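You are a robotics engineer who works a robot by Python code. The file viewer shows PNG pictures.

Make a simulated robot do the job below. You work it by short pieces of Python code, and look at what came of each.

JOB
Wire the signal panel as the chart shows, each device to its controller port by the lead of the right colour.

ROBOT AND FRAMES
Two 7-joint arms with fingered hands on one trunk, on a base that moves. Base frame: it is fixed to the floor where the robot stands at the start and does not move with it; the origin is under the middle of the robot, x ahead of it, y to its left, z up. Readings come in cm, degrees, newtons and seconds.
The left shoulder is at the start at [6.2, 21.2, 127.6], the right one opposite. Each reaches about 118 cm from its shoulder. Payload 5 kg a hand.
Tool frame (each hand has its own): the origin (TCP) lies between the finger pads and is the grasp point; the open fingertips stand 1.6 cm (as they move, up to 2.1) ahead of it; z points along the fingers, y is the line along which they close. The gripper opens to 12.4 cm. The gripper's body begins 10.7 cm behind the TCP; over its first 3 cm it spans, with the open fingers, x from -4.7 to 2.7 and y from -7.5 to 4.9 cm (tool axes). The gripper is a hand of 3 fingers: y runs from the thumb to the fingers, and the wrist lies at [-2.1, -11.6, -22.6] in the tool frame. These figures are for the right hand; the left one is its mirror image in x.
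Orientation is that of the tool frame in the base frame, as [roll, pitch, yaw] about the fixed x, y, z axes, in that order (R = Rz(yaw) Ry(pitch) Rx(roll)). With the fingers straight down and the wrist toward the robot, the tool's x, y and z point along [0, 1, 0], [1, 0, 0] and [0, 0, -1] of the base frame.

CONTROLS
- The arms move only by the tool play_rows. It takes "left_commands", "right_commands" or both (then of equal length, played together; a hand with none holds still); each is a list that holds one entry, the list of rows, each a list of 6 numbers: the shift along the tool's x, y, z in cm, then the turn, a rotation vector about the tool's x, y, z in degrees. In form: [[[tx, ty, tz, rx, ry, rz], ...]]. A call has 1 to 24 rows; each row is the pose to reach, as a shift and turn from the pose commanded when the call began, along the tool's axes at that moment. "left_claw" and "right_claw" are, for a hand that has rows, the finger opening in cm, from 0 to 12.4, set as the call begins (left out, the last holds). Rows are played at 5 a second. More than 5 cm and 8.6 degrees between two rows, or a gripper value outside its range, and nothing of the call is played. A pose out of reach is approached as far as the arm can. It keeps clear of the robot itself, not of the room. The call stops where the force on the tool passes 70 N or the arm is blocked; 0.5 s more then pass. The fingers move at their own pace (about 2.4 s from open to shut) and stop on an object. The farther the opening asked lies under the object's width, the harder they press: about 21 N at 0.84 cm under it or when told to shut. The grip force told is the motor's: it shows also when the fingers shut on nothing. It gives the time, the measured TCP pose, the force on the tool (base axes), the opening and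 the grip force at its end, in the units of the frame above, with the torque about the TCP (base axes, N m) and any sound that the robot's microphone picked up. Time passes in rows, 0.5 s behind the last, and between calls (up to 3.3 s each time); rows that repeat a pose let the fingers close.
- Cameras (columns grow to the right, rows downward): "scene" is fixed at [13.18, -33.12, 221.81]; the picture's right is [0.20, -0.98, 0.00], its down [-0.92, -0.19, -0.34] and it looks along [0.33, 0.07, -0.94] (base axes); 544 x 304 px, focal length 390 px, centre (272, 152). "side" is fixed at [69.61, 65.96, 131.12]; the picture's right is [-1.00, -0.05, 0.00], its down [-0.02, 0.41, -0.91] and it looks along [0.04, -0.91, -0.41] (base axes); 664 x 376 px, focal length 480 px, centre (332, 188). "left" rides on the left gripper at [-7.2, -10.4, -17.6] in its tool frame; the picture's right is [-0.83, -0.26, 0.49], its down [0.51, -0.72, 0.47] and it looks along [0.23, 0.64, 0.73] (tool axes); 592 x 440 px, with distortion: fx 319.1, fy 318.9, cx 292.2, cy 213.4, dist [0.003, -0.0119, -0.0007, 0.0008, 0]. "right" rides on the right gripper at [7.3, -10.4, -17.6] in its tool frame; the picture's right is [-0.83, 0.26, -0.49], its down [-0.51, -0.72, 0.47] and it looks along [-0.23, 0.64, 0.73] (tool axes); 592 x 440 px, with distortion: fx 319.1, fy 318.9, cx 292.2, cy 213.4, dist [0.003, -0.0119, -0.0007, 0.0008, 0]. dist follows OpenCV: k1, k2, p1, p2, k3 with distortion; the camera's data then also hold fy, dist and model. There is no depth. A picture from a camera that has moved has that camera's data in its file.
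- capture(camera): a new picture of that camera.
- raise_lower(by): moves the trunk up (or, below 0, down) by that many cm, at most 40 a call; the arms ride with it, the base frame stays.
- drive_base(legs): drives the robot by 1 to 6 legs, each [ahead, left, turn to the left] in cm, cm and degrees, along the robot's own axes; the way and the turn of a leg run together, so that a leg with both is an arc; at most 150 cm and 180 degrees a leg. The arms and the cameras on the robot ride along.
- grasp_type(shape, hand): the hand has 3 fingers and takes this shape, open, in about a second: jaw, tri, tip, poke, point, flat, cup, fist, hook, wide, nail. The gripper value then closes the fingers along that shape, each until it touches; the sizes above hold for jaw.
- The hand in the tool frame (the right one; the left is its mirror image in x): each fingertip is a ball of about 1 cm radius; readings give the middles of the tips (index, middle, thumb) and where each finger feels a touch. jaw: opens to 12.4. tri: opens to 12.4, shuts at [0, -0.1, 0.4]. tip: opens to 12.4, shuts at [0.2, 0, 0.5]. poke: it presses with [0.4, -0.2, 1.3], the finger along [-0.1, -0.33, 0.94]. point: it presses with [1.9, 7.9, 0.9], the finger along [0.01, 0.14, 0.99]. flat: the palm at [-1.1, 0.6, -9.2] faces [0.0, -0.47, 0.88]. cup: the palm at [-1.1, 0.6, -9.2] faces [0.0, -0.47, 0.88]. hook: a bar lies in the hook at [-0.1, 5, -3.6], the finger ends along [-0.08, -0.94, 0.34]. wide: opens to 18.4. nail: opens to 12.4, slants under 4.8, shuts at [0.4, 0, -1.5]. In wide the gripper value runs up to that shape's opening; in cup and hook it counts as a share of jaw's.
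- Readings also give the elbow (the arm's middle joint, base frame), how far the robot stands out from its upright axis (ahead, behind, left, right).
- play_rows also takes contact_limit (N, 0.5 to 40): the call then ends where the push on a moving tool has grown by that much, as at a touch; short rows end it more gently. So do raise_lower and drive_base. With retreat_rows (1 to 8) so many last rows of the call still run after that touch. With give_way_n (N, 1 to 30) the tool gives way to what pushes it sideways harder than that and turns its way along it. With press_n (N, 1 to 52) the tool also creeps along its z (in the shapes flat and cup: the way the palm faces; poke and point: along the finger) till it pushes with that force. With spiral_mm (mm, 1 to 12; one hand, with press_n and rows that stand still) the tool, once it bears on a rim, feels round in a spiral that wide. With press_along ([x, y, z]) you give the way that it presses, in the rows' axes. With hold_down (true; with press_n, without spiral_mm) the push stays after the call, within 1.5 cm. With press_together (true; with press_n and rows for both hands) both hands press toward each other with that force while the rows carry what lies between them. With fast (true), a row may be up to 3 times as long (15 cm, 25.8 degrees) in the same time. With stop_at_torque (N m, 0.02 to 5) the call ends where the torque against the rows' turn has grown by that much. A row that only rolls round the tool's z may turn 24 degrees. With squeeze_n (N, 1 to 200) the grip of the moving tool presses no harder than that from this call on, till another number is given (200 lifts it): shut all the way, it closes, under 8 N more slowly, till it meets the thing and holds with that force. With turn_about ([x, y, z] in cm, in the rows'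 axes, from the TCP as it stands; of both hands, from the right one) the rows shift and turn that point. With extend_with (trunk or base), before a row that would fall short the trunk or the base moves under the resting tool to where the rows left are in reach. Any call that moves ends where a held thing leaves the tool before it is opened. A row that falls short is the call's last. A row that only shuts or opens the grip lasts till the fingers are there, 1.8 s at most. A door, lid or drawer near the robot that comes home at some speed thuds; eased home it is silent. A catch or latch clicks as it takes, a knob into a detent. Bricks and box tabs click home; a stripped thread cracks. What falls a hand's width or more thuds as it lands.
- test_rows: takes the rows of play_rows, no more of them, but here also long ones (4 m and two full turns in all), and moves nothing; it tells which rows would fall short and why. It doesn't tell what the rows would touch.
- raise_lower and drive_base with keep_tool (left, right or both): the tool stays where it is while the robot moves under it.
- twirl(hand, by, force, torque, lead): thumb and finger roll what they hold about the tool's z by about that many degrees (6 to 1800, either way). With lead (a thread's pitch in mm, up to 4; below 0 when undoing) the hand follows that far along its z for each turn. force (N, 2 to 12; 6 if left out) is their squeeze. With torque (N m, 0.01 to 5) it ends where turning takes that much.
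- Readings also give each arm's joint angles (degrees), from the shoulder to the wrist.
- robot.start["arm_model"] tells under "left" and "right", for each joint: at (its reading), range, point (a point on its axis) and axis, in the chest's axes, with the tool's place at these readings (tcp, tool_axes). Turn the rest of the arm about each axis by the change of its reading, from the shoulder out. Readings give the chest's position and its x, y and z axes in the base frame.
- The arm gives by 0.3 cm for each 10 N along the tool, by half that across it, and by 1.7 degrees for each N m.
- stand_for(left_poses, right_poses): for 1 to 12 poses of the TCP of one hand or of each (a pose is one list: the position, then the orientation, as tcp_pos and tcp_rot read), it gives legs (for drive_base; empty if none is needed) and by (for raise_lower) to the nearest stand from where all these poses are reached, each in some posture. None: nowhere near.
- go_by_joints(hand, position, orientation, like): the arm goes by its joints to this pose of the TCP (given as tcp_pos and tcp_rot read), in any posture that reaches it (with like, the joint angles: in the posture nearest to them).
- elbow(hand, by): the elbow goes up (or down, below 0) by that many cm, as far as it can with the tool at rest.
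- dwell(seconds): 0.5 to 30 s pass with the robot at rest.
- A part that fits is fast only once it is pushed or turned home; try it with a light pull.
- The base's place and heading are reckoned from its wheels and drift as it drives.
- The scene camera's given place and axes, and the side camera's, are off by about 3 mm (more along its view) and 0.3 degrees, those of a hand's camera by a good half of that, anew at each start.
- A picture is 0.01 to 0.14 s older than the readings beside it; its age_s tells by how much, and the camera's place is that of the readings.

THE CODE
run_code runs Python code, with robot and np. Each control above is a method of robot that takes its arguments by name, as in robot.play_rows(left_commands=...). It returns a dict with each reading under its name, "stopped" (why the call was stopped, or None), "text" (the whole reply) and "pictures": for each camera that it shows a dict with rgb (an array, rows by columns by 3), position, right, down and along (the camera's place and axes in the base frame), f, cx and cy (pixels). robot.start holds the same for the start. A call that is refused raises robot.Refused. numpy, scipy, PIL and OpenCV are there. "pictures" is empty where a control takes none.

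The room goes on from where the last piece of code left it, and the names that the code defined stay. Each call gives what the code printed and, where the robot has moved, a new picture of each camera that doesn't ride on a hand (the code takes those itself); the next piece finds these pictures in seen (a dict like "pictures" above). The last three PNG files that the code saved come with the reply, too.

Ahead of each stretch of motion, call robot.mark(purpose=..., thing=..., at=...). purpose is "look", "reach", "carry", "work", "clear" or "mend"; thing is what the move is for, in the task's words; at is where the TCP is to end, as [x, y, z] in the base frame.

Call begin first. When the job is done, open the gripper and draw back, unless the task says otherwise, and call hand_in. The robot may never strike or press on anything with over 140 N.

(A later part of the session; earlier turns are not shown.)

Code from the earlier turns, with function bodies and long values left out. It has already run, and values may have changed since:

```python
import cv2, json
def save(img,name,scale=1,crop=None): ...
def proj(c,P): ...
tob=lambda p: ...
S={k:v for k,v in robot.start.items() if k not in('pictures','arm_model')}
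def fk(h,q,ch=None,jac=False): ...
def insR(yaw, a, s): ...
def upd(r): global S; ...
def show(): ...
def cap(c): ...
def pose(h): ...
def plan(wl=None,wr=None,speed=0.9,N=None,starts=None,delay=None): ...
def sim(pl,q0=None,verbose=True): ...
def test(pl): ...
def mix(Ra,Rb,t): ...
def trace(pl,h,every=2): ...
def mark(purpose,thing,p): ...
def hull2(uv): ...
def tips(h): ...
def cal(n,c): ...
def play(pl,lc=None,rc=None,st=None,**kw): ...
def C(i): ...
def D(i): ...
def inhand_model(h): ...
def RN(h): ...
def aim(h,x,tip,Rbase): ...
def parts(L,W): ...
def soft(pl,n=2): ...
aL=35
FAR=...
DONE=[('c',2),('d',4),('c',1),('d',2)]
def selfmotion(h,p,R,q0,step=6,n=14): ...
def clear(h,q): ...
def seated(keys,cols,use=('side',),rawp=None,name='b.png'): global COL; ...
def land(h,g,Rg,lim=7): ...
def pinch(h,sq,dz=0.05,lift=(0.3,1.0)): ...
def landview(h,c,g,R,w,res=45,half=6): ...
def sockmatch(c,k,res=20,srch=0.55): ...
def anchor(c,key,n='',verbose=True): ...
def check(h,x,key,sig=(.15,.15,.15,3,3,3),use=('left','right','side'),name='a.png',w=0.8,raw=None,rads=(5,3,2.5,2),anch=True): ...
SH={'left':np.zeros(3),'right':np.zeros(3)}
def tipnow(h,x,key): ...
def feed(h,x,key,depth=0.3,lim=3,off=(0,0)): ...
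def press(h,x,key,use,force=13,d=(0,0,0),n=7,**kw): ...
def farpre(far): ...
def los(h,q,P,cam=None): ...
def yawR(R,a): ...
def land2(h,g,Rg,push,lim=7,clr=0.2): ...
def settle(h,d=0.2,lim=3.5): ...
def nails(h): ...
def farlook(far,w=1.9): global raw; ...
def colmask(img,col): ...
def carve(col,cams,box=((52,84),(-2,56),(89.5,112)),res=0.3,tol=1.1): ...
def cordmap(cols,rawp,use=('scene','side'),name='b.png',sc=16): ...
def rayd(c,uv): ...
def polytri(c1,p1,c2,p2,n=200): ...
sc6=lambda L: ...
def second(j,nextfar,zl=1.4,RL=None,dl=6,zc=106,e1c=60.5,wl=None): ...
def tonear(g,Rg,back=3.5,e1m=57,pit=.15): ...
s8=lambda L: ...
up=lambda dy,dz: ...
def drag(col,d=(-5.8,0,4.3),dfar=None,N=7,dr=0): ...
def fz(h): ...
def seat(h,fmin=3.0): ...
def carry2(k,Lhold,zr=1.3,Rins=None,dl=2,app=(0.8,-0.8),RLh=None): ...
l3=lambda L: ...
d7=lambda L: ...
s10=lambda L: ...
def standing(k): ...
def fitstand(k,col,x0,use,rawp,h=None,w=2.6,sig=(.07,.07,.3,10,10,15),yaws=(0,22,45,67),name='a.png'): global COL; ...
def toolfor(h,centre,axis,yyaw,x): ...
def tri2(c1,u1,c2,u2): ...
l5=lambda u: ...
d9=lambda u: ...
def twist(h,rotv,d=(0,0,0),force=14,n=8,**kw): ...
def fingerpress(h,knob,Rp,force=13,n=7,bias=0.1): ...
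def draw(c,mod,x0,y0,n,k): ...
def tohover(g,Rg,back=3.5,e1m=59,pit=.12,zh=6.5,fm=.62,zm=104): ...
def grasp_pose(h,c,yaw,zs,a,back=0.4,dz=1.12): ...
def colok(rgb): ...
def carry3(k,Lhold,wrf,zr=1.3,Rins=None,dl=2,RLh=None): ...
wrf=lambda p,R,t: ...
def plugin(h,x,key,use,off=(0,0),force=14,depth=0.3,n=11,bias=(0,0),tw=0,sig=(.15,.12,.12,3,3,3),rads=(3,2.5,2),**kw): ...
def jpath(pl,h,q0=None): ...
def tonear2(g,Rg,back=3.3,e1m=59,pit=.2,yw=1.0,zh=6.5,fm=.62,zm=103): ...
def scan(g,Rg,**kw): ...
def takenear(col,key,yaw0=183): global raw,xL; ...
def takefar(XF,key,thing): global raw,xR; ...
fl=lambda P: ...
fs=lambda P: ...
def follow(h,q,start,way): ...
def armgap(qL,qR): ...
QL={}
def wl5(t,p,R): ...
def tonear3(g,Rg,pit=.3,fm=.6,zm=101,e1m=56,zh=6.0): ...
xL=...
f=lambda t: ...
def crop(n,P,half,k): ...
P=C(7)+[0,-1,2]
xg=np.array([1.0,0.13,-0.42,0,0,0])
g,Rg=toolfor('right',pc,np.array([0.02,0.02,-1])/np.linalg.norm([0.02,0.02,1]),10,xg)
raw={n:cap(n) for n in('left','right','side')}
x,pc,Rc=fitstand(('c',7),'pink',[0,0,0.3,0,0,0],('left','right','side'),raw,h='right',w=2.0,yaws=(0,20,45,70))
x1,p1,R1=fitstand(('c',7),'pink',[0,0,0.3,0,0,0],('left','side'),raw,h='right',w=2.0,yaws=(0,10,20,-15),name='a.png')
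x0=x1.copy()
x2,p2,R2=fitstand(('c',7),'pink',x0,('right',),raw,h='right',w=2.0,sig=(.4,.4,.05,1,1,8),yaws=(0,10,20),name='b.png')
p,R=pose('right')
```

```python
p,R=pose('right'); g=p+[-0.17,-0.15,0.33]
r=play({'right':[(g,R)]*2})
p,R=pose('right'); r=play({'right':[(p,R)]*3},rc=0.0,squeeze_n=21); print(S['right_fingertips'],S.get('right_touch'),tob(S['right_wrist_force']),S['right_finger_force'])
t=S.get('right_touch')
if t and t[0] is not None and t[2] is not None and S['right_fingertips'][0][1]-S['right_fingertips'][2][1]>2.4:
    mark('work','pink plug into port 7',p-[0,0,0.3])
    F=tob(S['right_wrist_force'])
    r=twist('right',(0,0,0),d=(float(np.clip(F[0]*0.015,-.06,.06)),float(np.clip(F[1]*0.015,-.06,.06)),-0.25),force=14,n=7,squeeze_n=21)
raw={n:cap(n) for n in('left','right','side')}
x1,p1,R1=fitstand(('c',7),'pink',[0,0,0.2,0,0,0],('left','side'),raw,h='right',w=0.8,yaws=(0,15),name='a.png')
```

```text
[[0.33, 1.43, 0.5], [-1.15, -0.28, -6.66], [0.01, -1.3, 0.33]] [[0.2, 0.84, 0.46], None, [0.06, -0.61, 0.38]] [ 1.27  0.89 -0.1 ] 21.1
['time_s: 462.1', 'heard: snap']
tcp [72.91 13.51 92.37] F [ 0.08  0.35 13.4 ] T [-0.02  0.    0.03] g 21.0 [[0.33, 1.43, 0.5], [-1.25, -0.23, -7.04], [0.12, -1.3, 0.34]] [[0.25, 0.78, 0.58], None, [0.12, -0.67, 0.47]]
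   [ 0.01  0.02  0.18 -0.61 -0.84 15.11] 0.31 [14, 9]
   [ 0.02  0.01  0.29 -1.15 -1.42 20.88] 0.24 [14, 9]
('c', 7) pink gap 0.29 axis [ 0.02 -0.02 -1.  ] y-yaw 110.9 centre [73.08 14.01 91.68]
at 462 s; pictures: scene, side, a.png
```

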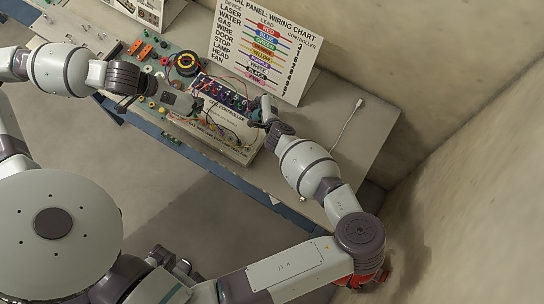

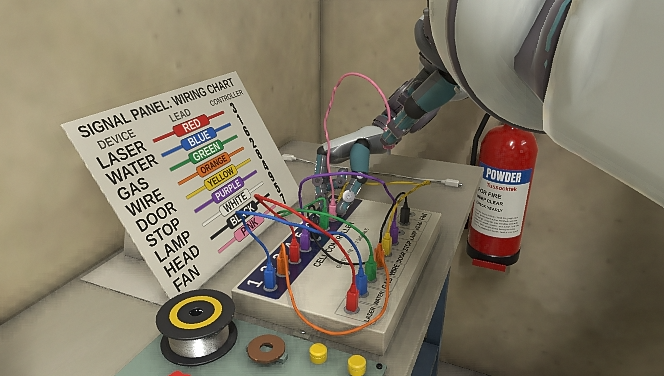

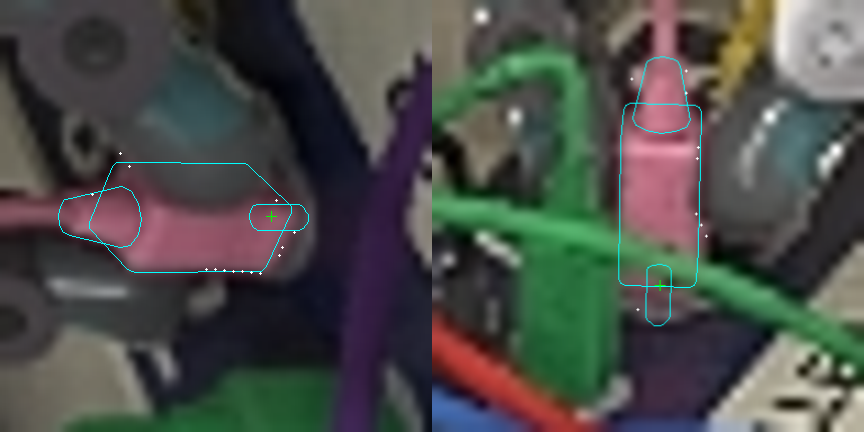

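```python
DONE.append(('c',7))
xL,raw=check('left',xL,('d',9),use=('left','side'),anch=False)
save(cap('left')['rgb'],'b.png',2)
for W in((100,-19.04),(100,-22),(100,-24)):
    hv,Rh=farpre(W); Q,ok=follow('right',S['right_joint angles'],pose('right'),[([77,0,105],mix(pose('right')[1],Rh,.28)),([86,-15,102],mix(pose('right')[1],Rh,.75)),(hv,Rh)])
    print(W,ok,Q[-1].round(),clear('right',Q[-1]),min(armgap(q,Q[-1]) for q in QL['white']))
for yaw in(-25,-40,-60,-85):
    RL=insR(yaw,aL,-1); print('yaw',yaw)
    wl9=lambda t,p,R:[([60.3,16,109],mix(R,t[1],.35)),([60.3,8.5,103],mix(R,t[1],.85)),(t[0]+[0,0,3],t[1]),t]
    pl,tgL=second(9,FAR['white'],RL=RL,dl=8,zl=1.4,wl=wl9); Q=jpath(pl,'left'); print(Q[:,3].max().round(),Q[:,5].max().round(),los('left',Q[-1],D(9)+[0,0,2]))
```

```text
left x [ 0.89 -0.02 -0.52 11.96 -1.6  -3.42] rms 0.32 n [36, 11] axis [-0.02  0.06 -1.  ] tip-sock [-0.27 17.54 17.91]
(100, -19.04) True [ 113.   41. -118.   66.   -2.   24.   29.] {} (4.8, 'hand', 'fore')
(100, -22) True [ 112.   42. -118.   64.   -2.   27.   28.] {'ext': 6.8} (7.0, 'hand', 'fore')
(100, -24) True [ 112.   43. -118.   62.   -1.   29.   27.] {'wall': 6.8, 'ext': 6.7} (8.5, 'hand', 'fore')
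yaw -25
rows 22 {('right', 'wall'): (5.6, 'upper', 17), ('right', 'plugs'): (2.9, 'hand', 0)}
  left [  97.   21.  -94.  124.   22. -112.   60.] elbow [ 53.  44. 114.]
  right [ 112.   41. -117.   66.   -4.   24.   31.] elbow [ 42. -41. 125.]
0.92
every row is in reach
140.0 -48.0 (-3.2, 'upper')
yaw -40
rows 22 {('right', 'wall'): (5.6, 'upper', 17), ('right', 'plugs'): (2.9, 'hand', 0)}
  left [  97.   27.  -94.  129.   19. -100.   50.] elbow [ 52.  49. 114.]
  right [ 112.   41. -117.   66.   -4.   24.   31.] elbow [ 42. -41. 125.]
0.92
every row is in reach
140.0 -48.0 (-5.3, 'upper')
yaw -60
rows 22 {('right', 'wall'): (5.6, 'upper', 17), ('right', 'plugs'): (2.9, 'hand', 0)}
  left [ 94.  36. -92. 133.  18. -81.  34.] elbow [ 49.  55. 114.]
  right [ 112.   41. -117.   66.   -4.   24.   31.] elbow [ 42. -41. 125.]
0.92
every row is in reach
139.0 -48.0 (-3.8, 'upper')
yaw -85
rows 22 {('right', 'wall'): (5.6, 'upper', 17), ('right', 'plugs'): (2.9, 'hand', 0)}
  left [ 93.  45. -88. 132.  29. -54.   8.] elbow [ 44.  62. 115.]
  right [ 112.   41. -117.   66.   -4.   24.   31.] elbow [ 42. -41. 125.]
0.92
every row is in reach
137.0 -48.0 (-0.1, 'upper')
at 462 s; pictures: scene, side, a.png, b.png
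```

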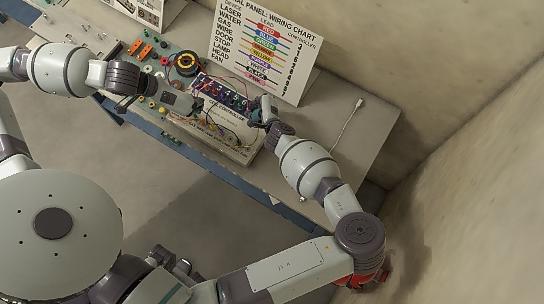

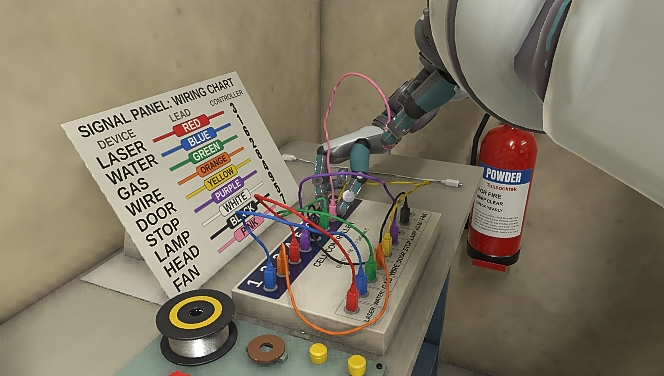

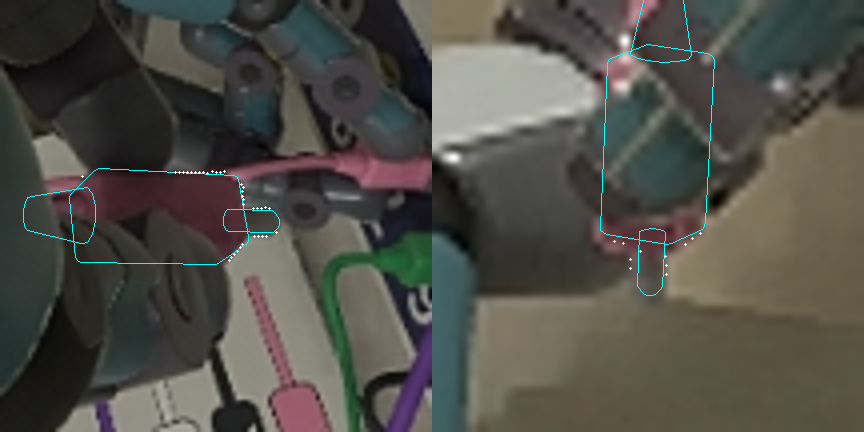

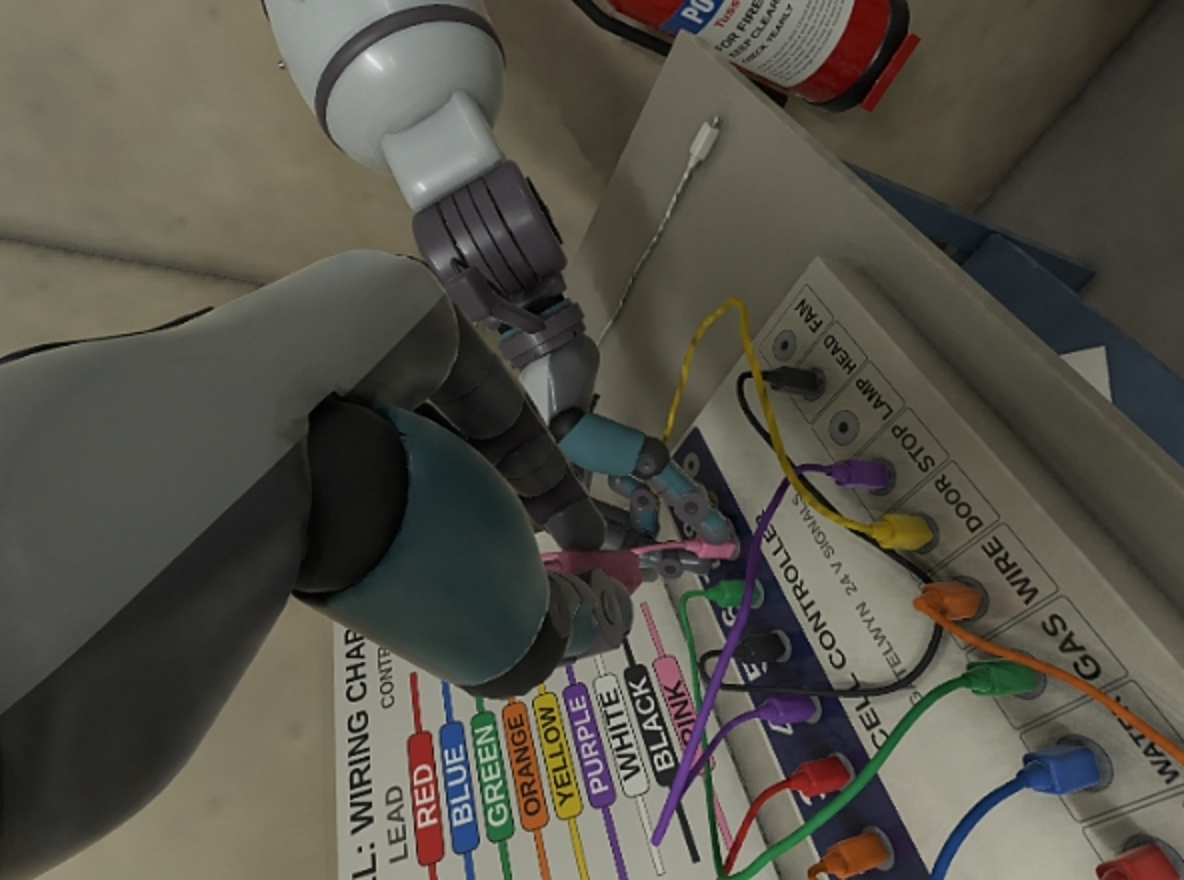

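```python
cL=cal('left',raw['left']); cS=cal('side',raw['side']); print(tri2(cL,(368,150),cS,(431,183)))
RL=insR(-35,aL,-1)
wl9=lambda t,p,R:[([60.2,16,110.5],mix(R,t[1],.35)),(t[0]+[-0.5,-0.5,12],mix(R,t[1],.85))]
pl,tgL=second(9,FAR['white'],RL=RL,dl=9,zl=1.4,wl=wl9); print(pl['left'][-1][0])
mark('carry','pink lead, second plug to FAN',tgL[0])
r=play(pl,rc=1.9); show()
raw={n:cap(n) for n in('left','side','right')}
save(raw['left']['rgb'],'a.png',2); save(raw['side']['rgb'],'b.png',4,(240,80,480,330))
```

```text
(array([56.92,  8.46, 97.85]), 0.31)
rows 22 {('right', 'wall'): (5.6, 'upper', 17), ('right', 'plugs'): (2.9, 'hand', 0)}
  left [ 107.   27.  -87.  133.   34. -102.   46.] elbow [ 54.  48. 123.]
  right [ 112.   41. -117.   66.   -4.   24.   31.] elbow [ 42. -41. 125.]
0.92
every row is in reach
[ 59.71   5.53 106.67]
left tcp [ 59.68   5.74 106.67] q [ 107.   27.  -86.  133.   33. -103.   46.] elbow [ 54.  49. 122.] wrist [ 43.   6. 126.] F [0.02 0.54 0.4 ] w 1.4 g 5.1
right tcp [ 96.39 -19.14  89.75] q [ 112.   42. -117.   66.   -4.   23.   30.] elbow [ 42. -41. 125.] wrist [ 81. -31. 105.] F [-0.49  0.46 -0.1 ] w 2.01 g 0.0
at 469 s; pictures: scene, side, a.png, b.png
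```

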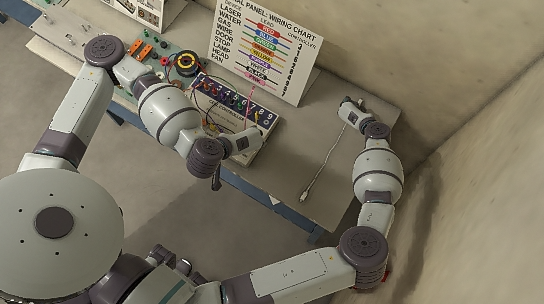

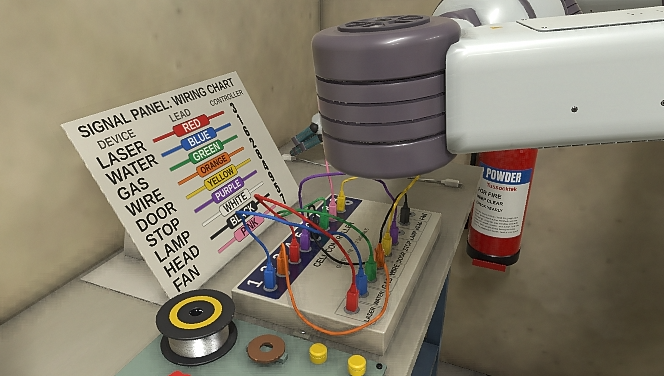

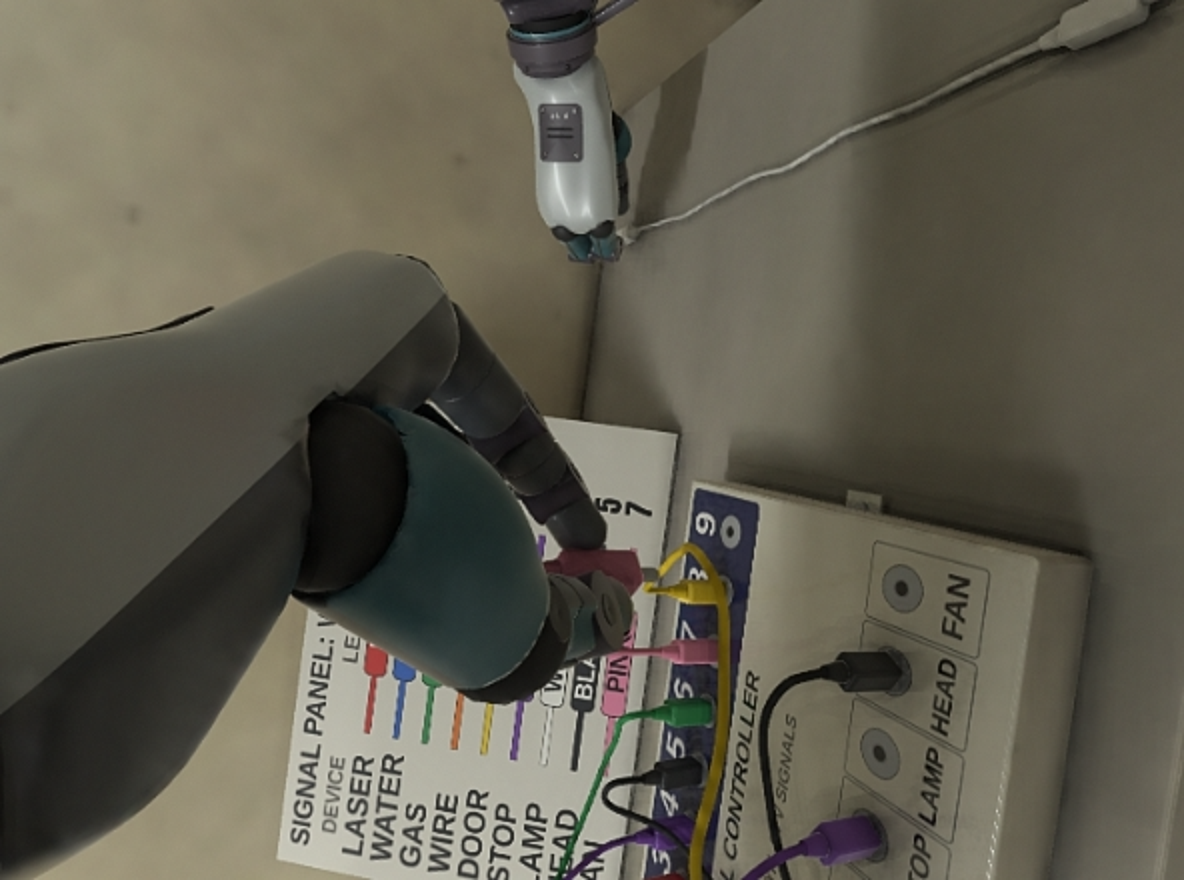

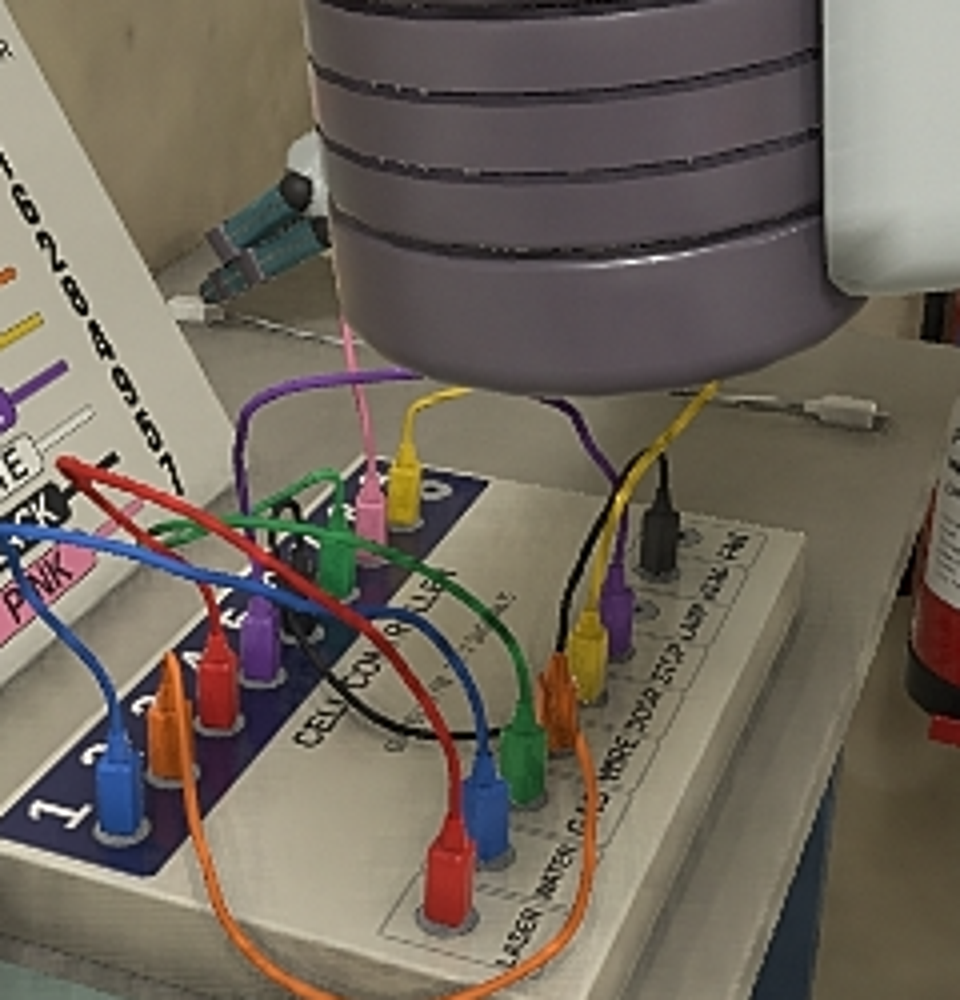

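```python
p,R=pose('left'); tgL=aim('left',xL,D(9)+[0,0,1.3],RL)
wl=[(tgL[0]+[-0.3,-3.8,8.5],mix(R,tgL[1],.6)),(tgL[0]+[0,-3.8,3],tgL[1]),(tgL[0]+[0,-1.8,0.5],tgL[1]),tgL]
pl=soft(plan(wl,None,speed=0.55)); sim(pl); test(pl); trace(pl,'left')
qe=jpath(pl,'left')[-1]
for q in selfmotion('left',*pl['left'][-1],qe,step=8,n=7)[7:]: print(q.round(),tob(fk('left',q)[2][3]).round(),los('left',q,D(9)+[0,0,1]),los('left',q,D(9)+[0,0,4]))
```

```text
rows 9 {}
  left [  99.   25.  -97.  128.   21. -104.   55.] elbow [ 53.  47. 116.]
every row is in reach
    0 [ 60.   5. 106.] [ 107.   26.  -87.  132.   33. -104.   47.] [ 54.  48. 122.] 
    2 [ 60.   2. 103.] [ 104.   21.  -90.  128.   29. -107.   51.] [ 55.  43. 120.] 
    4 [60.  2. 97.] [ 101.   20.  -94.  125.   24. -107.   55.] [ 54.  43. 117.] 
    6 [60.  5. 95.] [  99.   24.  -96.  127.   21. -104.   55.] [ 53.  46. 116.] 
    8 [60.  6. 95.] [  99.   25.  -97.  128.   21. -104.   55.] [ 53.  47. 116.] 
[  99.   25.  -97.  128.   21. -104.   55.] [ 53.  47. 116.] (-2.3, 'upper') (-3.5, 'upper')
[ 104.   24. -101.  128.   24. -102.   59.] [ 54.  46. 119.] (0.9, 'upper') (-0.4, 'upper')
[ 108.   23. -105.  128.   26. -100.   63.] [ 55.  46. 122.] (4.0, 'upper') (2.8, 'upper')
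[ 112.   22. -109.  128.   29.  -98.   67.] [ 55.  45. 125.] (7.3, 'upper') (6.1, 'upper')
[ 117.   21. -113.  128.   31.  -96.   71.] [ 56.  44. 128.] (9.7, 'hand') (7.8, 'hand')
[ 121.   19. -117.  128.   33.  -93.   75.] [ 56.  42. 131.] (9.7, 'hand') (7.8, 'hand')
[ 125.   17. -121.  128.   35.  -91.   79.] [ 56.  41. 135.] (9.7, 'hand') (7.8, 'hand')
[ 129.   14. -125.  128.   37.  -88.   83.] [ 55.  39. 138.] (9.7, 'hand') (7.8, 'hand')
at 469 s; pictures: scene, side
```

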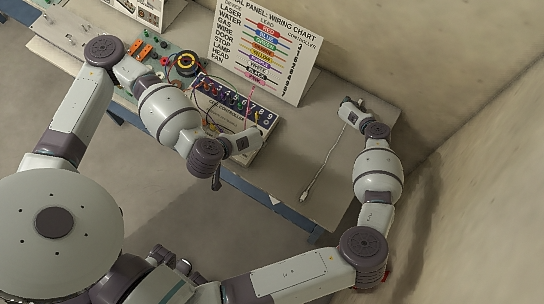

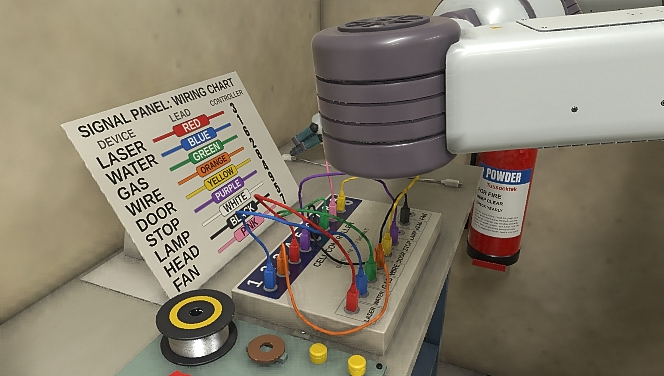

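```python
r=play(pl); show()
if tob(S['left_elbow'])[2]<123:
    mark('look','pink plug over FAN',pose('left')[0])
    r=upd(robot.elbow(hand='left',by=float(125.5-tob(S['left_elbow'])[2]))); show()
xL,raw=check('left',xL,('d',9),use=('left','side'),sig=(.2,.12,.2,4,4,4))
save(np.hstack([crop('left',D(9)+[0,0,2],110,800),crop('side',D(9)+[0,0,4],60,800)]),'b.png')
```

```text
left tcp [60.38  6.12 94.62] q [  99.   25.  -96.  127.   21. -103.   55.] elbow [ 53.  47. 116.] wrist [ 43.   4. 113.] F [-0.38 -0.99  0.8 ] w 1.26 g 5.5
right tcp [ 96.37 -19.09  89.74] q [ 112.   41. -117.   66.   -4.   23.   30.] elbow [ 42. -41. 125.] wrist [ 81. -31. 106.] F [-0.19 -0.07 -0.2 ] w 2.01 g 0.0
left tcp [60.4   6.13 94.64] q [ 114.   22. -110.  127.   30.  -98.   68.] elbow [ 55.  45. 126.] wrist [ 43.   4. 113.] F [ 0.07 -0.19 -1.  ] w 1.04 g 5.5
right tcp [ 96.41 -19.17  89.53] q [ 112.   42. -117.   67.   -4.   23.   31.] elbow [ 42. -41. 125.] wrist [ 81. -31. 106.] F [-0.35  0.08  0.  ] w 2.01 g 0.1
   left anchor [0.12 0.  ] n 2 sd [0.02 0.  ]
   side anchor [-0.06  0.11] n 1 sd [0. 0.]
left x [ 0.92  0.17 -0.5  11.26 -4.99 -4.76] rms 0.33 n [35, 11] axis [-0.06 -0.03 -1.  ] tip-sock [ 0.07 -0.09  1.36]
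at 472 s; pictures: scene, side, a.png, b.png
```

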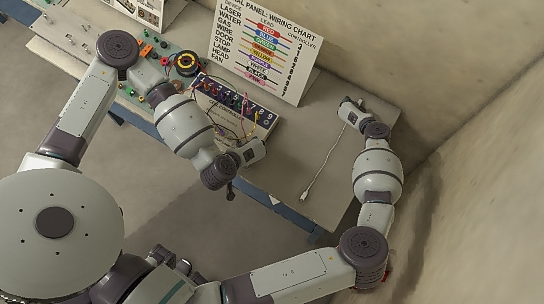

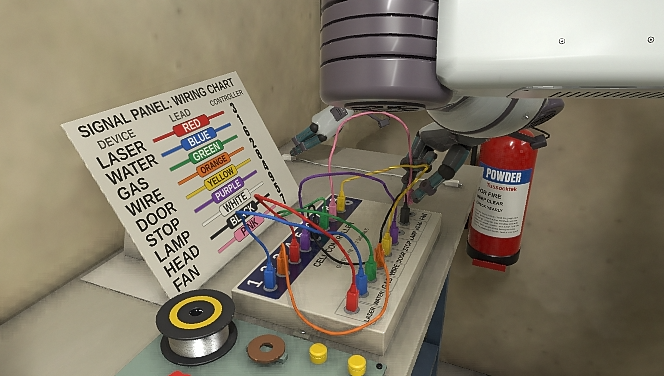

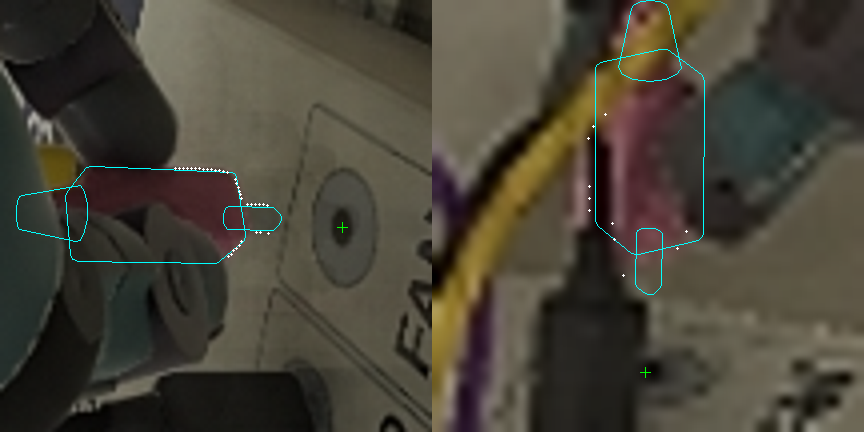

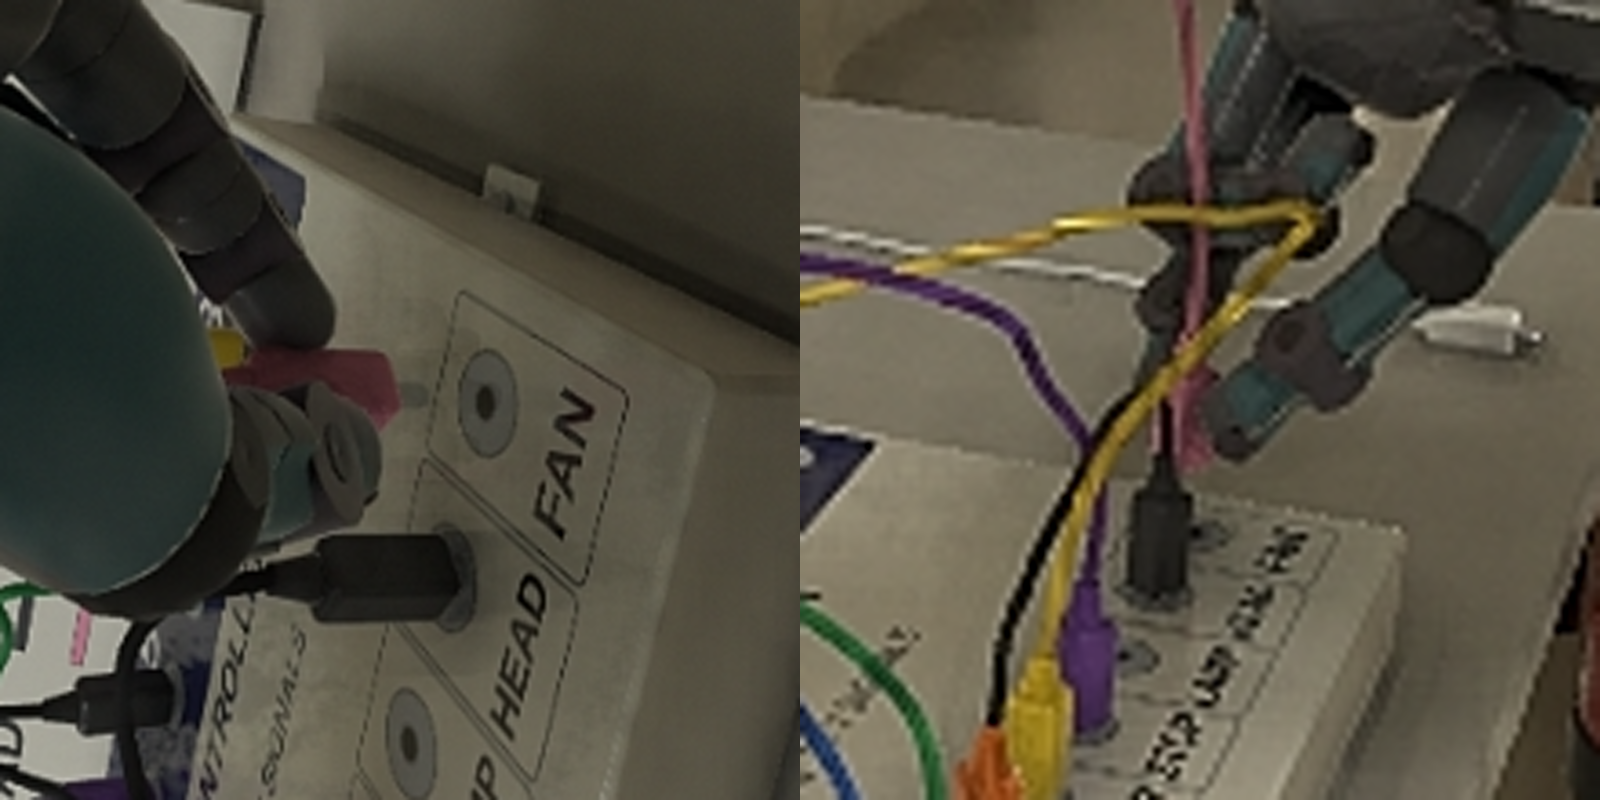

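```python
best=None
for x0 in([1.0,0.25,-0.8,10,-2,-4],[1.0,0.35,-0.9,5,-2,-4],[1.05,0.3,-0.7,15,-2,-4]):
    x,_=check('left',x0,('d',9),use=('left','side'),sig=(.25,.25,.25,6,4,4),raw=raw,rads=(2,2,1.75,1.75),name='a%d.png'%x0[3])
print(S['left_fingertips'],S.get('left_touch'))
```

```text
left anchor [0.12 0.  ] n 2 sd [0.02 0.  ]
   side anchor [-0.06  0.11] n 1 sd [0. 0.]
left x [ 0.95  0.18 -0.54  8.4  -2.52 -4.18] rms 0.16 n [26, 12] axis [-0.02 -0.   -1.  ] tip-sock [ 0.19 -0.02  1.32]
   left anchor [0.12 0.  ] n 2 sd [0.02 0.  ]
   side anchor [-0.06  0.11] n 1 sd [0. 0.]
left x [ 0.97  0.19 -0.55  4.75 -1.81 -4.38] rms 0.14 n [31, 13] axis [-0.02  0.01 -1.  ] tip-sock [0.21 0.01 1.3 ]
   left anchor [0.12 0.  ] n 2 sd [0.02 0.  ]
   side anchor [-0.06  0.11] n 1 sd [0. 0.]
left x [ 0.97  0.23 -0.58 14.64 -3.16 -3.03] rms 0.16 n [29, 14] axis [-0.01 -0.02 -1.  ] tip-sock [ 0.28 -0.06  1.3 ]
[[-0.34, 1.46, 0.49], [1.17, -0.19, -7.07], [-0.12, -1.45, 0.39]] [[-0.24, 0.86, 0.48], None, [-0.14, -0.61, 0.42]]
at 472 s; pictures: a10.png, a5.png, a15.png
```

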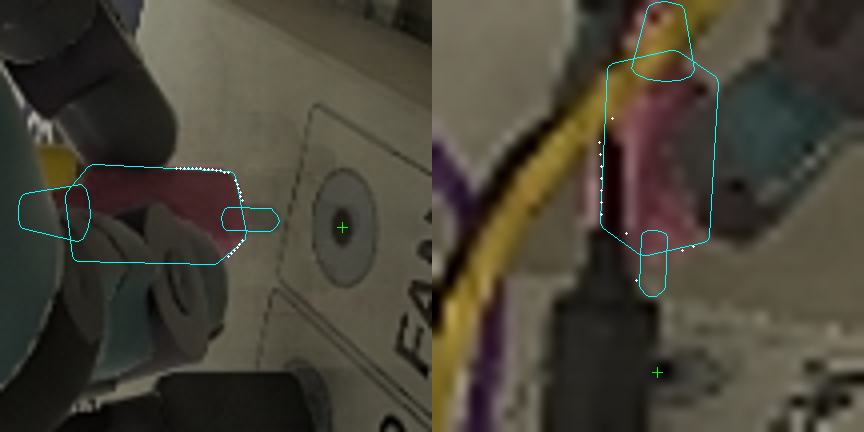

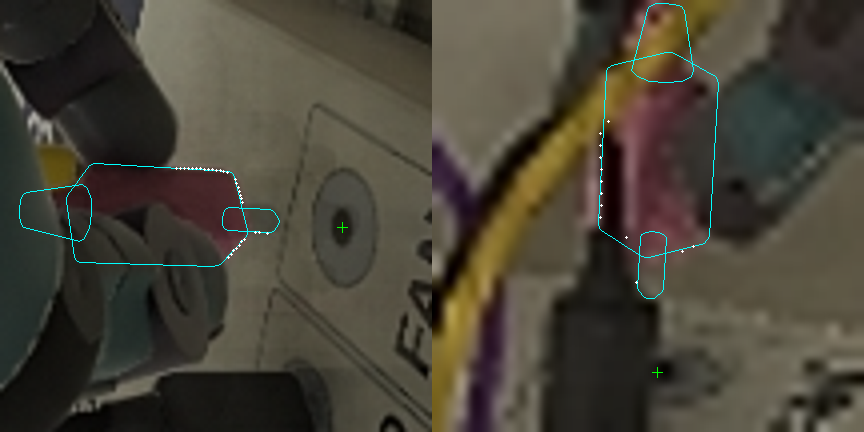

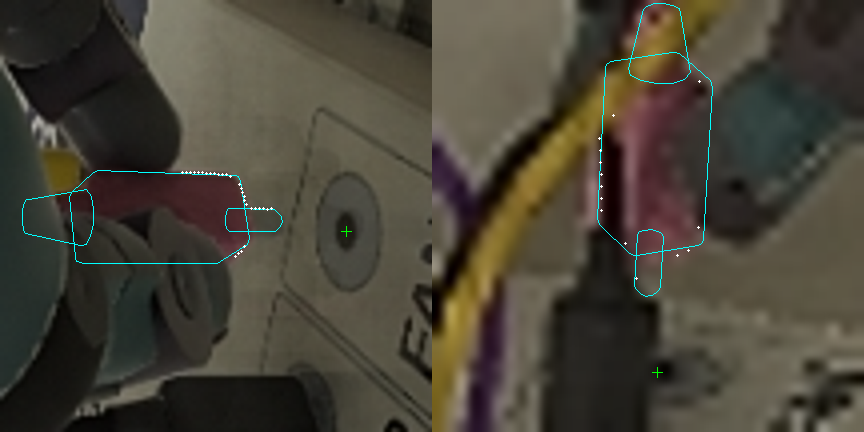

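```python
ims=[cap('side')['rgb'].astype(float) for i in range(6)]; av=np.mean(ims,0)
cS=anchor(cal('side',raw['side']),('d',9),'side'); u0=proj(cS,D(9))[0]; print(u0)
x0,y0=int(u0[0])-16,int(u0[1])-44; sub=av[y0:y0+52,x0:x0+32]; k=18
big=cv2.resize(sub,None,fx=k,fy=k,interpolation=cv2.INTER_CUBIC); lum=big.mean(2); lum=np.clip((lum-20)*2.0,0,255); red=np.clip((big[...,0]-big[...,1])*4,0,255)
col=np.clip(big*1.5,0,255).astype(np.uint8); out=[col.copy(),np.repeat(lum[...,None],3,2).astype(np.uint8),np.repeat(red[...,None],3,2).astype(np.uint8)]
m0=inhand_model('left')
for xx,cl_ in(([0.89,0.0,-0.52,10,-2,-4],(0,255,255)),([1.1,0.32,-0.75,10,-2,-4],(0,255,0))):
    p_,R_,L_,W_=m0(np.array(xx)); p_=p_+SH['left']
    for Pp in parts(L_,W_):
        H=((hull2(proj(cS,p_+Pp@R_.T))-[x0,y0])*k).astype(np.int32)
        for o in out[1:]: cv2.polylines(o,[H],True,cl_,1)
for o in out: cv2.drawMarker(o,tuple(((u0-[x0,y0])*k).astype(int).tolist()),(255,0,0),cv2.MARKER_CROSS,14,1)
save(np.hstack(out),'a.png')
```

```text
side anchor [-0.06  0.11] n 1 sd [0. 0.]
[409.78 213.99]
at 472 s; pictures: a.png
```

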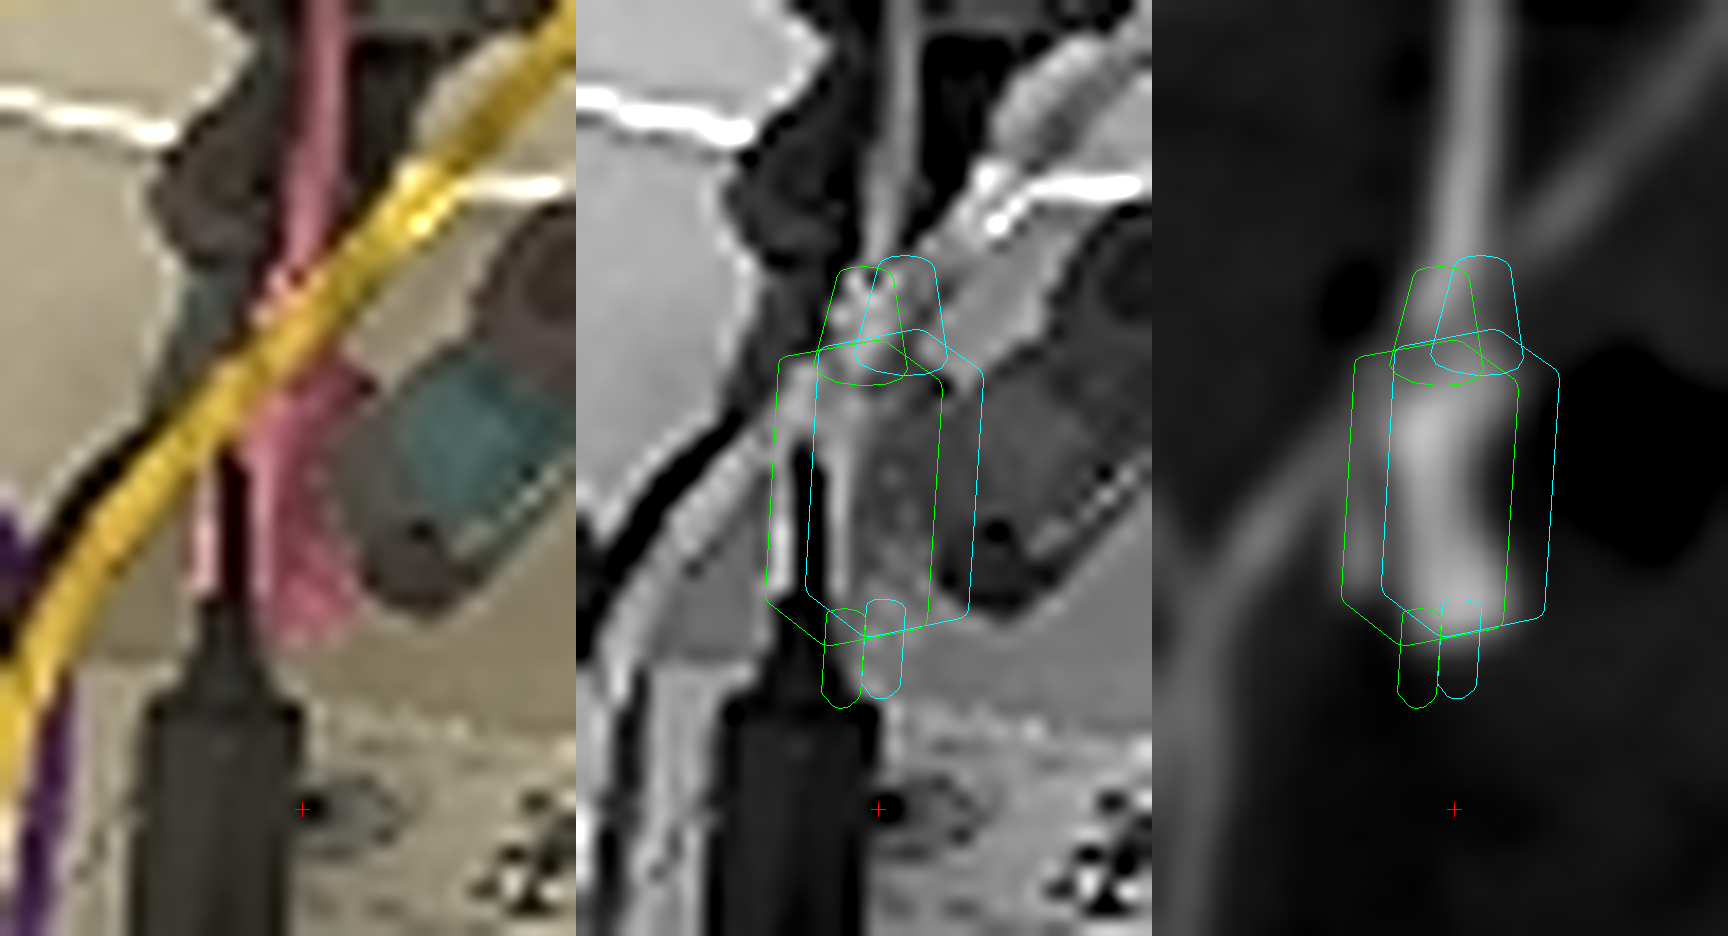

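```python
xL,_=check('left',[1.06,0.27,-0.71,9,-2,-4],('d',9),use=('left',),sig=(.06,.06,.06,4,3,3),raw=raw,rads=(2.5,2,2))
p,R=pose('left')
xL,ok=plugin('left',xL,('d',9),('left',),force=13.5,depth=0.38,n=12,bias=-0.05*R[:2,1],tw=4,squeeze_n=16); print(ok)
```

```text
left anchor [0.12 0.  ] n 2 sd [0.02 0.  ]
left x [ 1.07  0.27 -0.7   7.37 -3.85 -2.97] rms 0.13 n [34] axis [-0.02 -0.04 -1.  ] tip-sock [ 0.37 -0.01  1.21]
NOTE stopped in row 6 (left hand): the force on the tool changed by as much as was asked; the commanded pose now lies on the row's line, as far along as the tool got ["stopped in row 6 (left hand): the force on the tool changed by as much as was asked; the commanded pose now lies on the row's line, as far along as the tool got"]
fed: tip-sock [-0.14 -0.18 -0.21] F [ 0.46  0.49 -0.5 ] g 8.1
   left anchor [-0.11 -0.15] n 1 sd [0. 0.]
left x [ 1.14  0.21 -0.69  6.27 -3.62 -4.34] rms 0.16 n [38] axis [-0.01  0.02 -1.  ] tip-sock [ 0.01  0.04 -0.28]
['time_s: 477.0']
tcp [59.58  5.73 92.27] F [-1.61 -0.27 12.2 ] T [0.04 0.04 0.01] g 15.4 [[-0.22, 1.37, 0.56], [1.26, -0.33, -7.08], [0.11, -1.13, 0.29]] [[-0.2, 0.93, 0.37], None, [0.05, -0.5, 0.31]]
   left anchor [-0.11 -0.1 ] n 1 sd [0. 0.]
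left x [ 1.13  0.13 -0.74  6.76 -2.64 -6.58] rms 0.14 n [8] axis [ 0.02  0.01 -1.  ] tip-sock [-0.13 -0.09 -1.18]
False
at 477 s; pictures: scene, side, b.png, a.png
```

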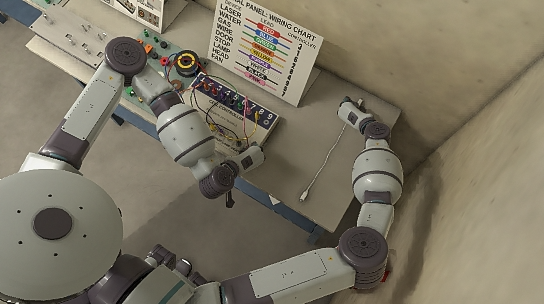

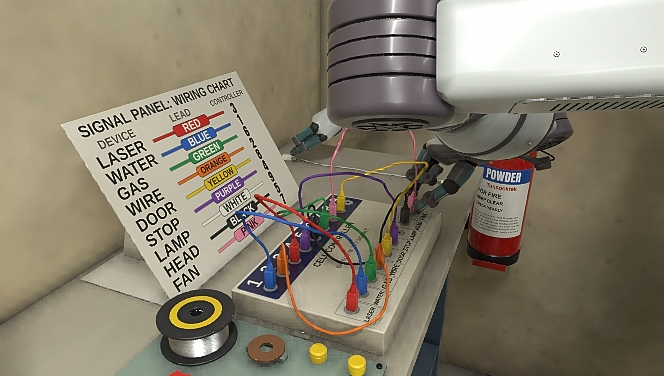

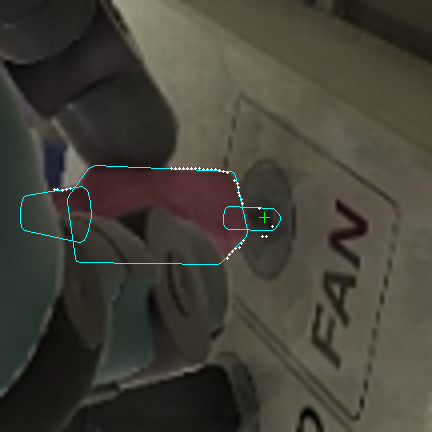

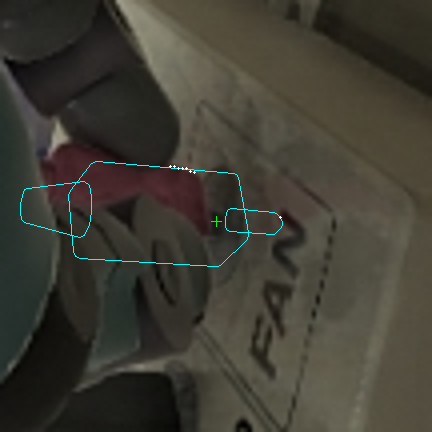

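```python
raw={n:cap(n) for n in('left','side')}
x1,p1,R1=fitstand(('d',9),'pink',[0,0,0.35,0,0,0],('left',),raw,h='left',w=0.6,yaws=(-35,-20,-50,-5),sig=(.07,.07,.3,6,6,15),name='a.png')
save(np.hstack([crop('left',D(9)+[0,0,2],60,800),crop('side',D(9)+[0,0,2],30,800)]),'b.png')
print(tips('left')-D(9))
```

```text
[ -0.01   0.04   0.44   1.88   5.75 -38.61] 0.17 [22]
   [ -0.01   0.03   0.46   0.19   4.68 -27.36] 0.26 [21]
   [ -0.01   0.04   0.46   4.2    4.25 -47.93] 0.19 [23]
   [-0.01  0.04  0.44  7.52  1.13 -4.15] 0.16 [17]
('d', 9) pink gap 0.44 axis [-0.1   0.03 -0.99] y-yaw 51.5 centre [60.73  6.43 91.82]
[[ 0.3  -1.41  1.89]
 [-3.88 -2.84  8.52]
 [-1.71  0.14  1.98]]
at 477 s; pictures: a.png, b.png
```

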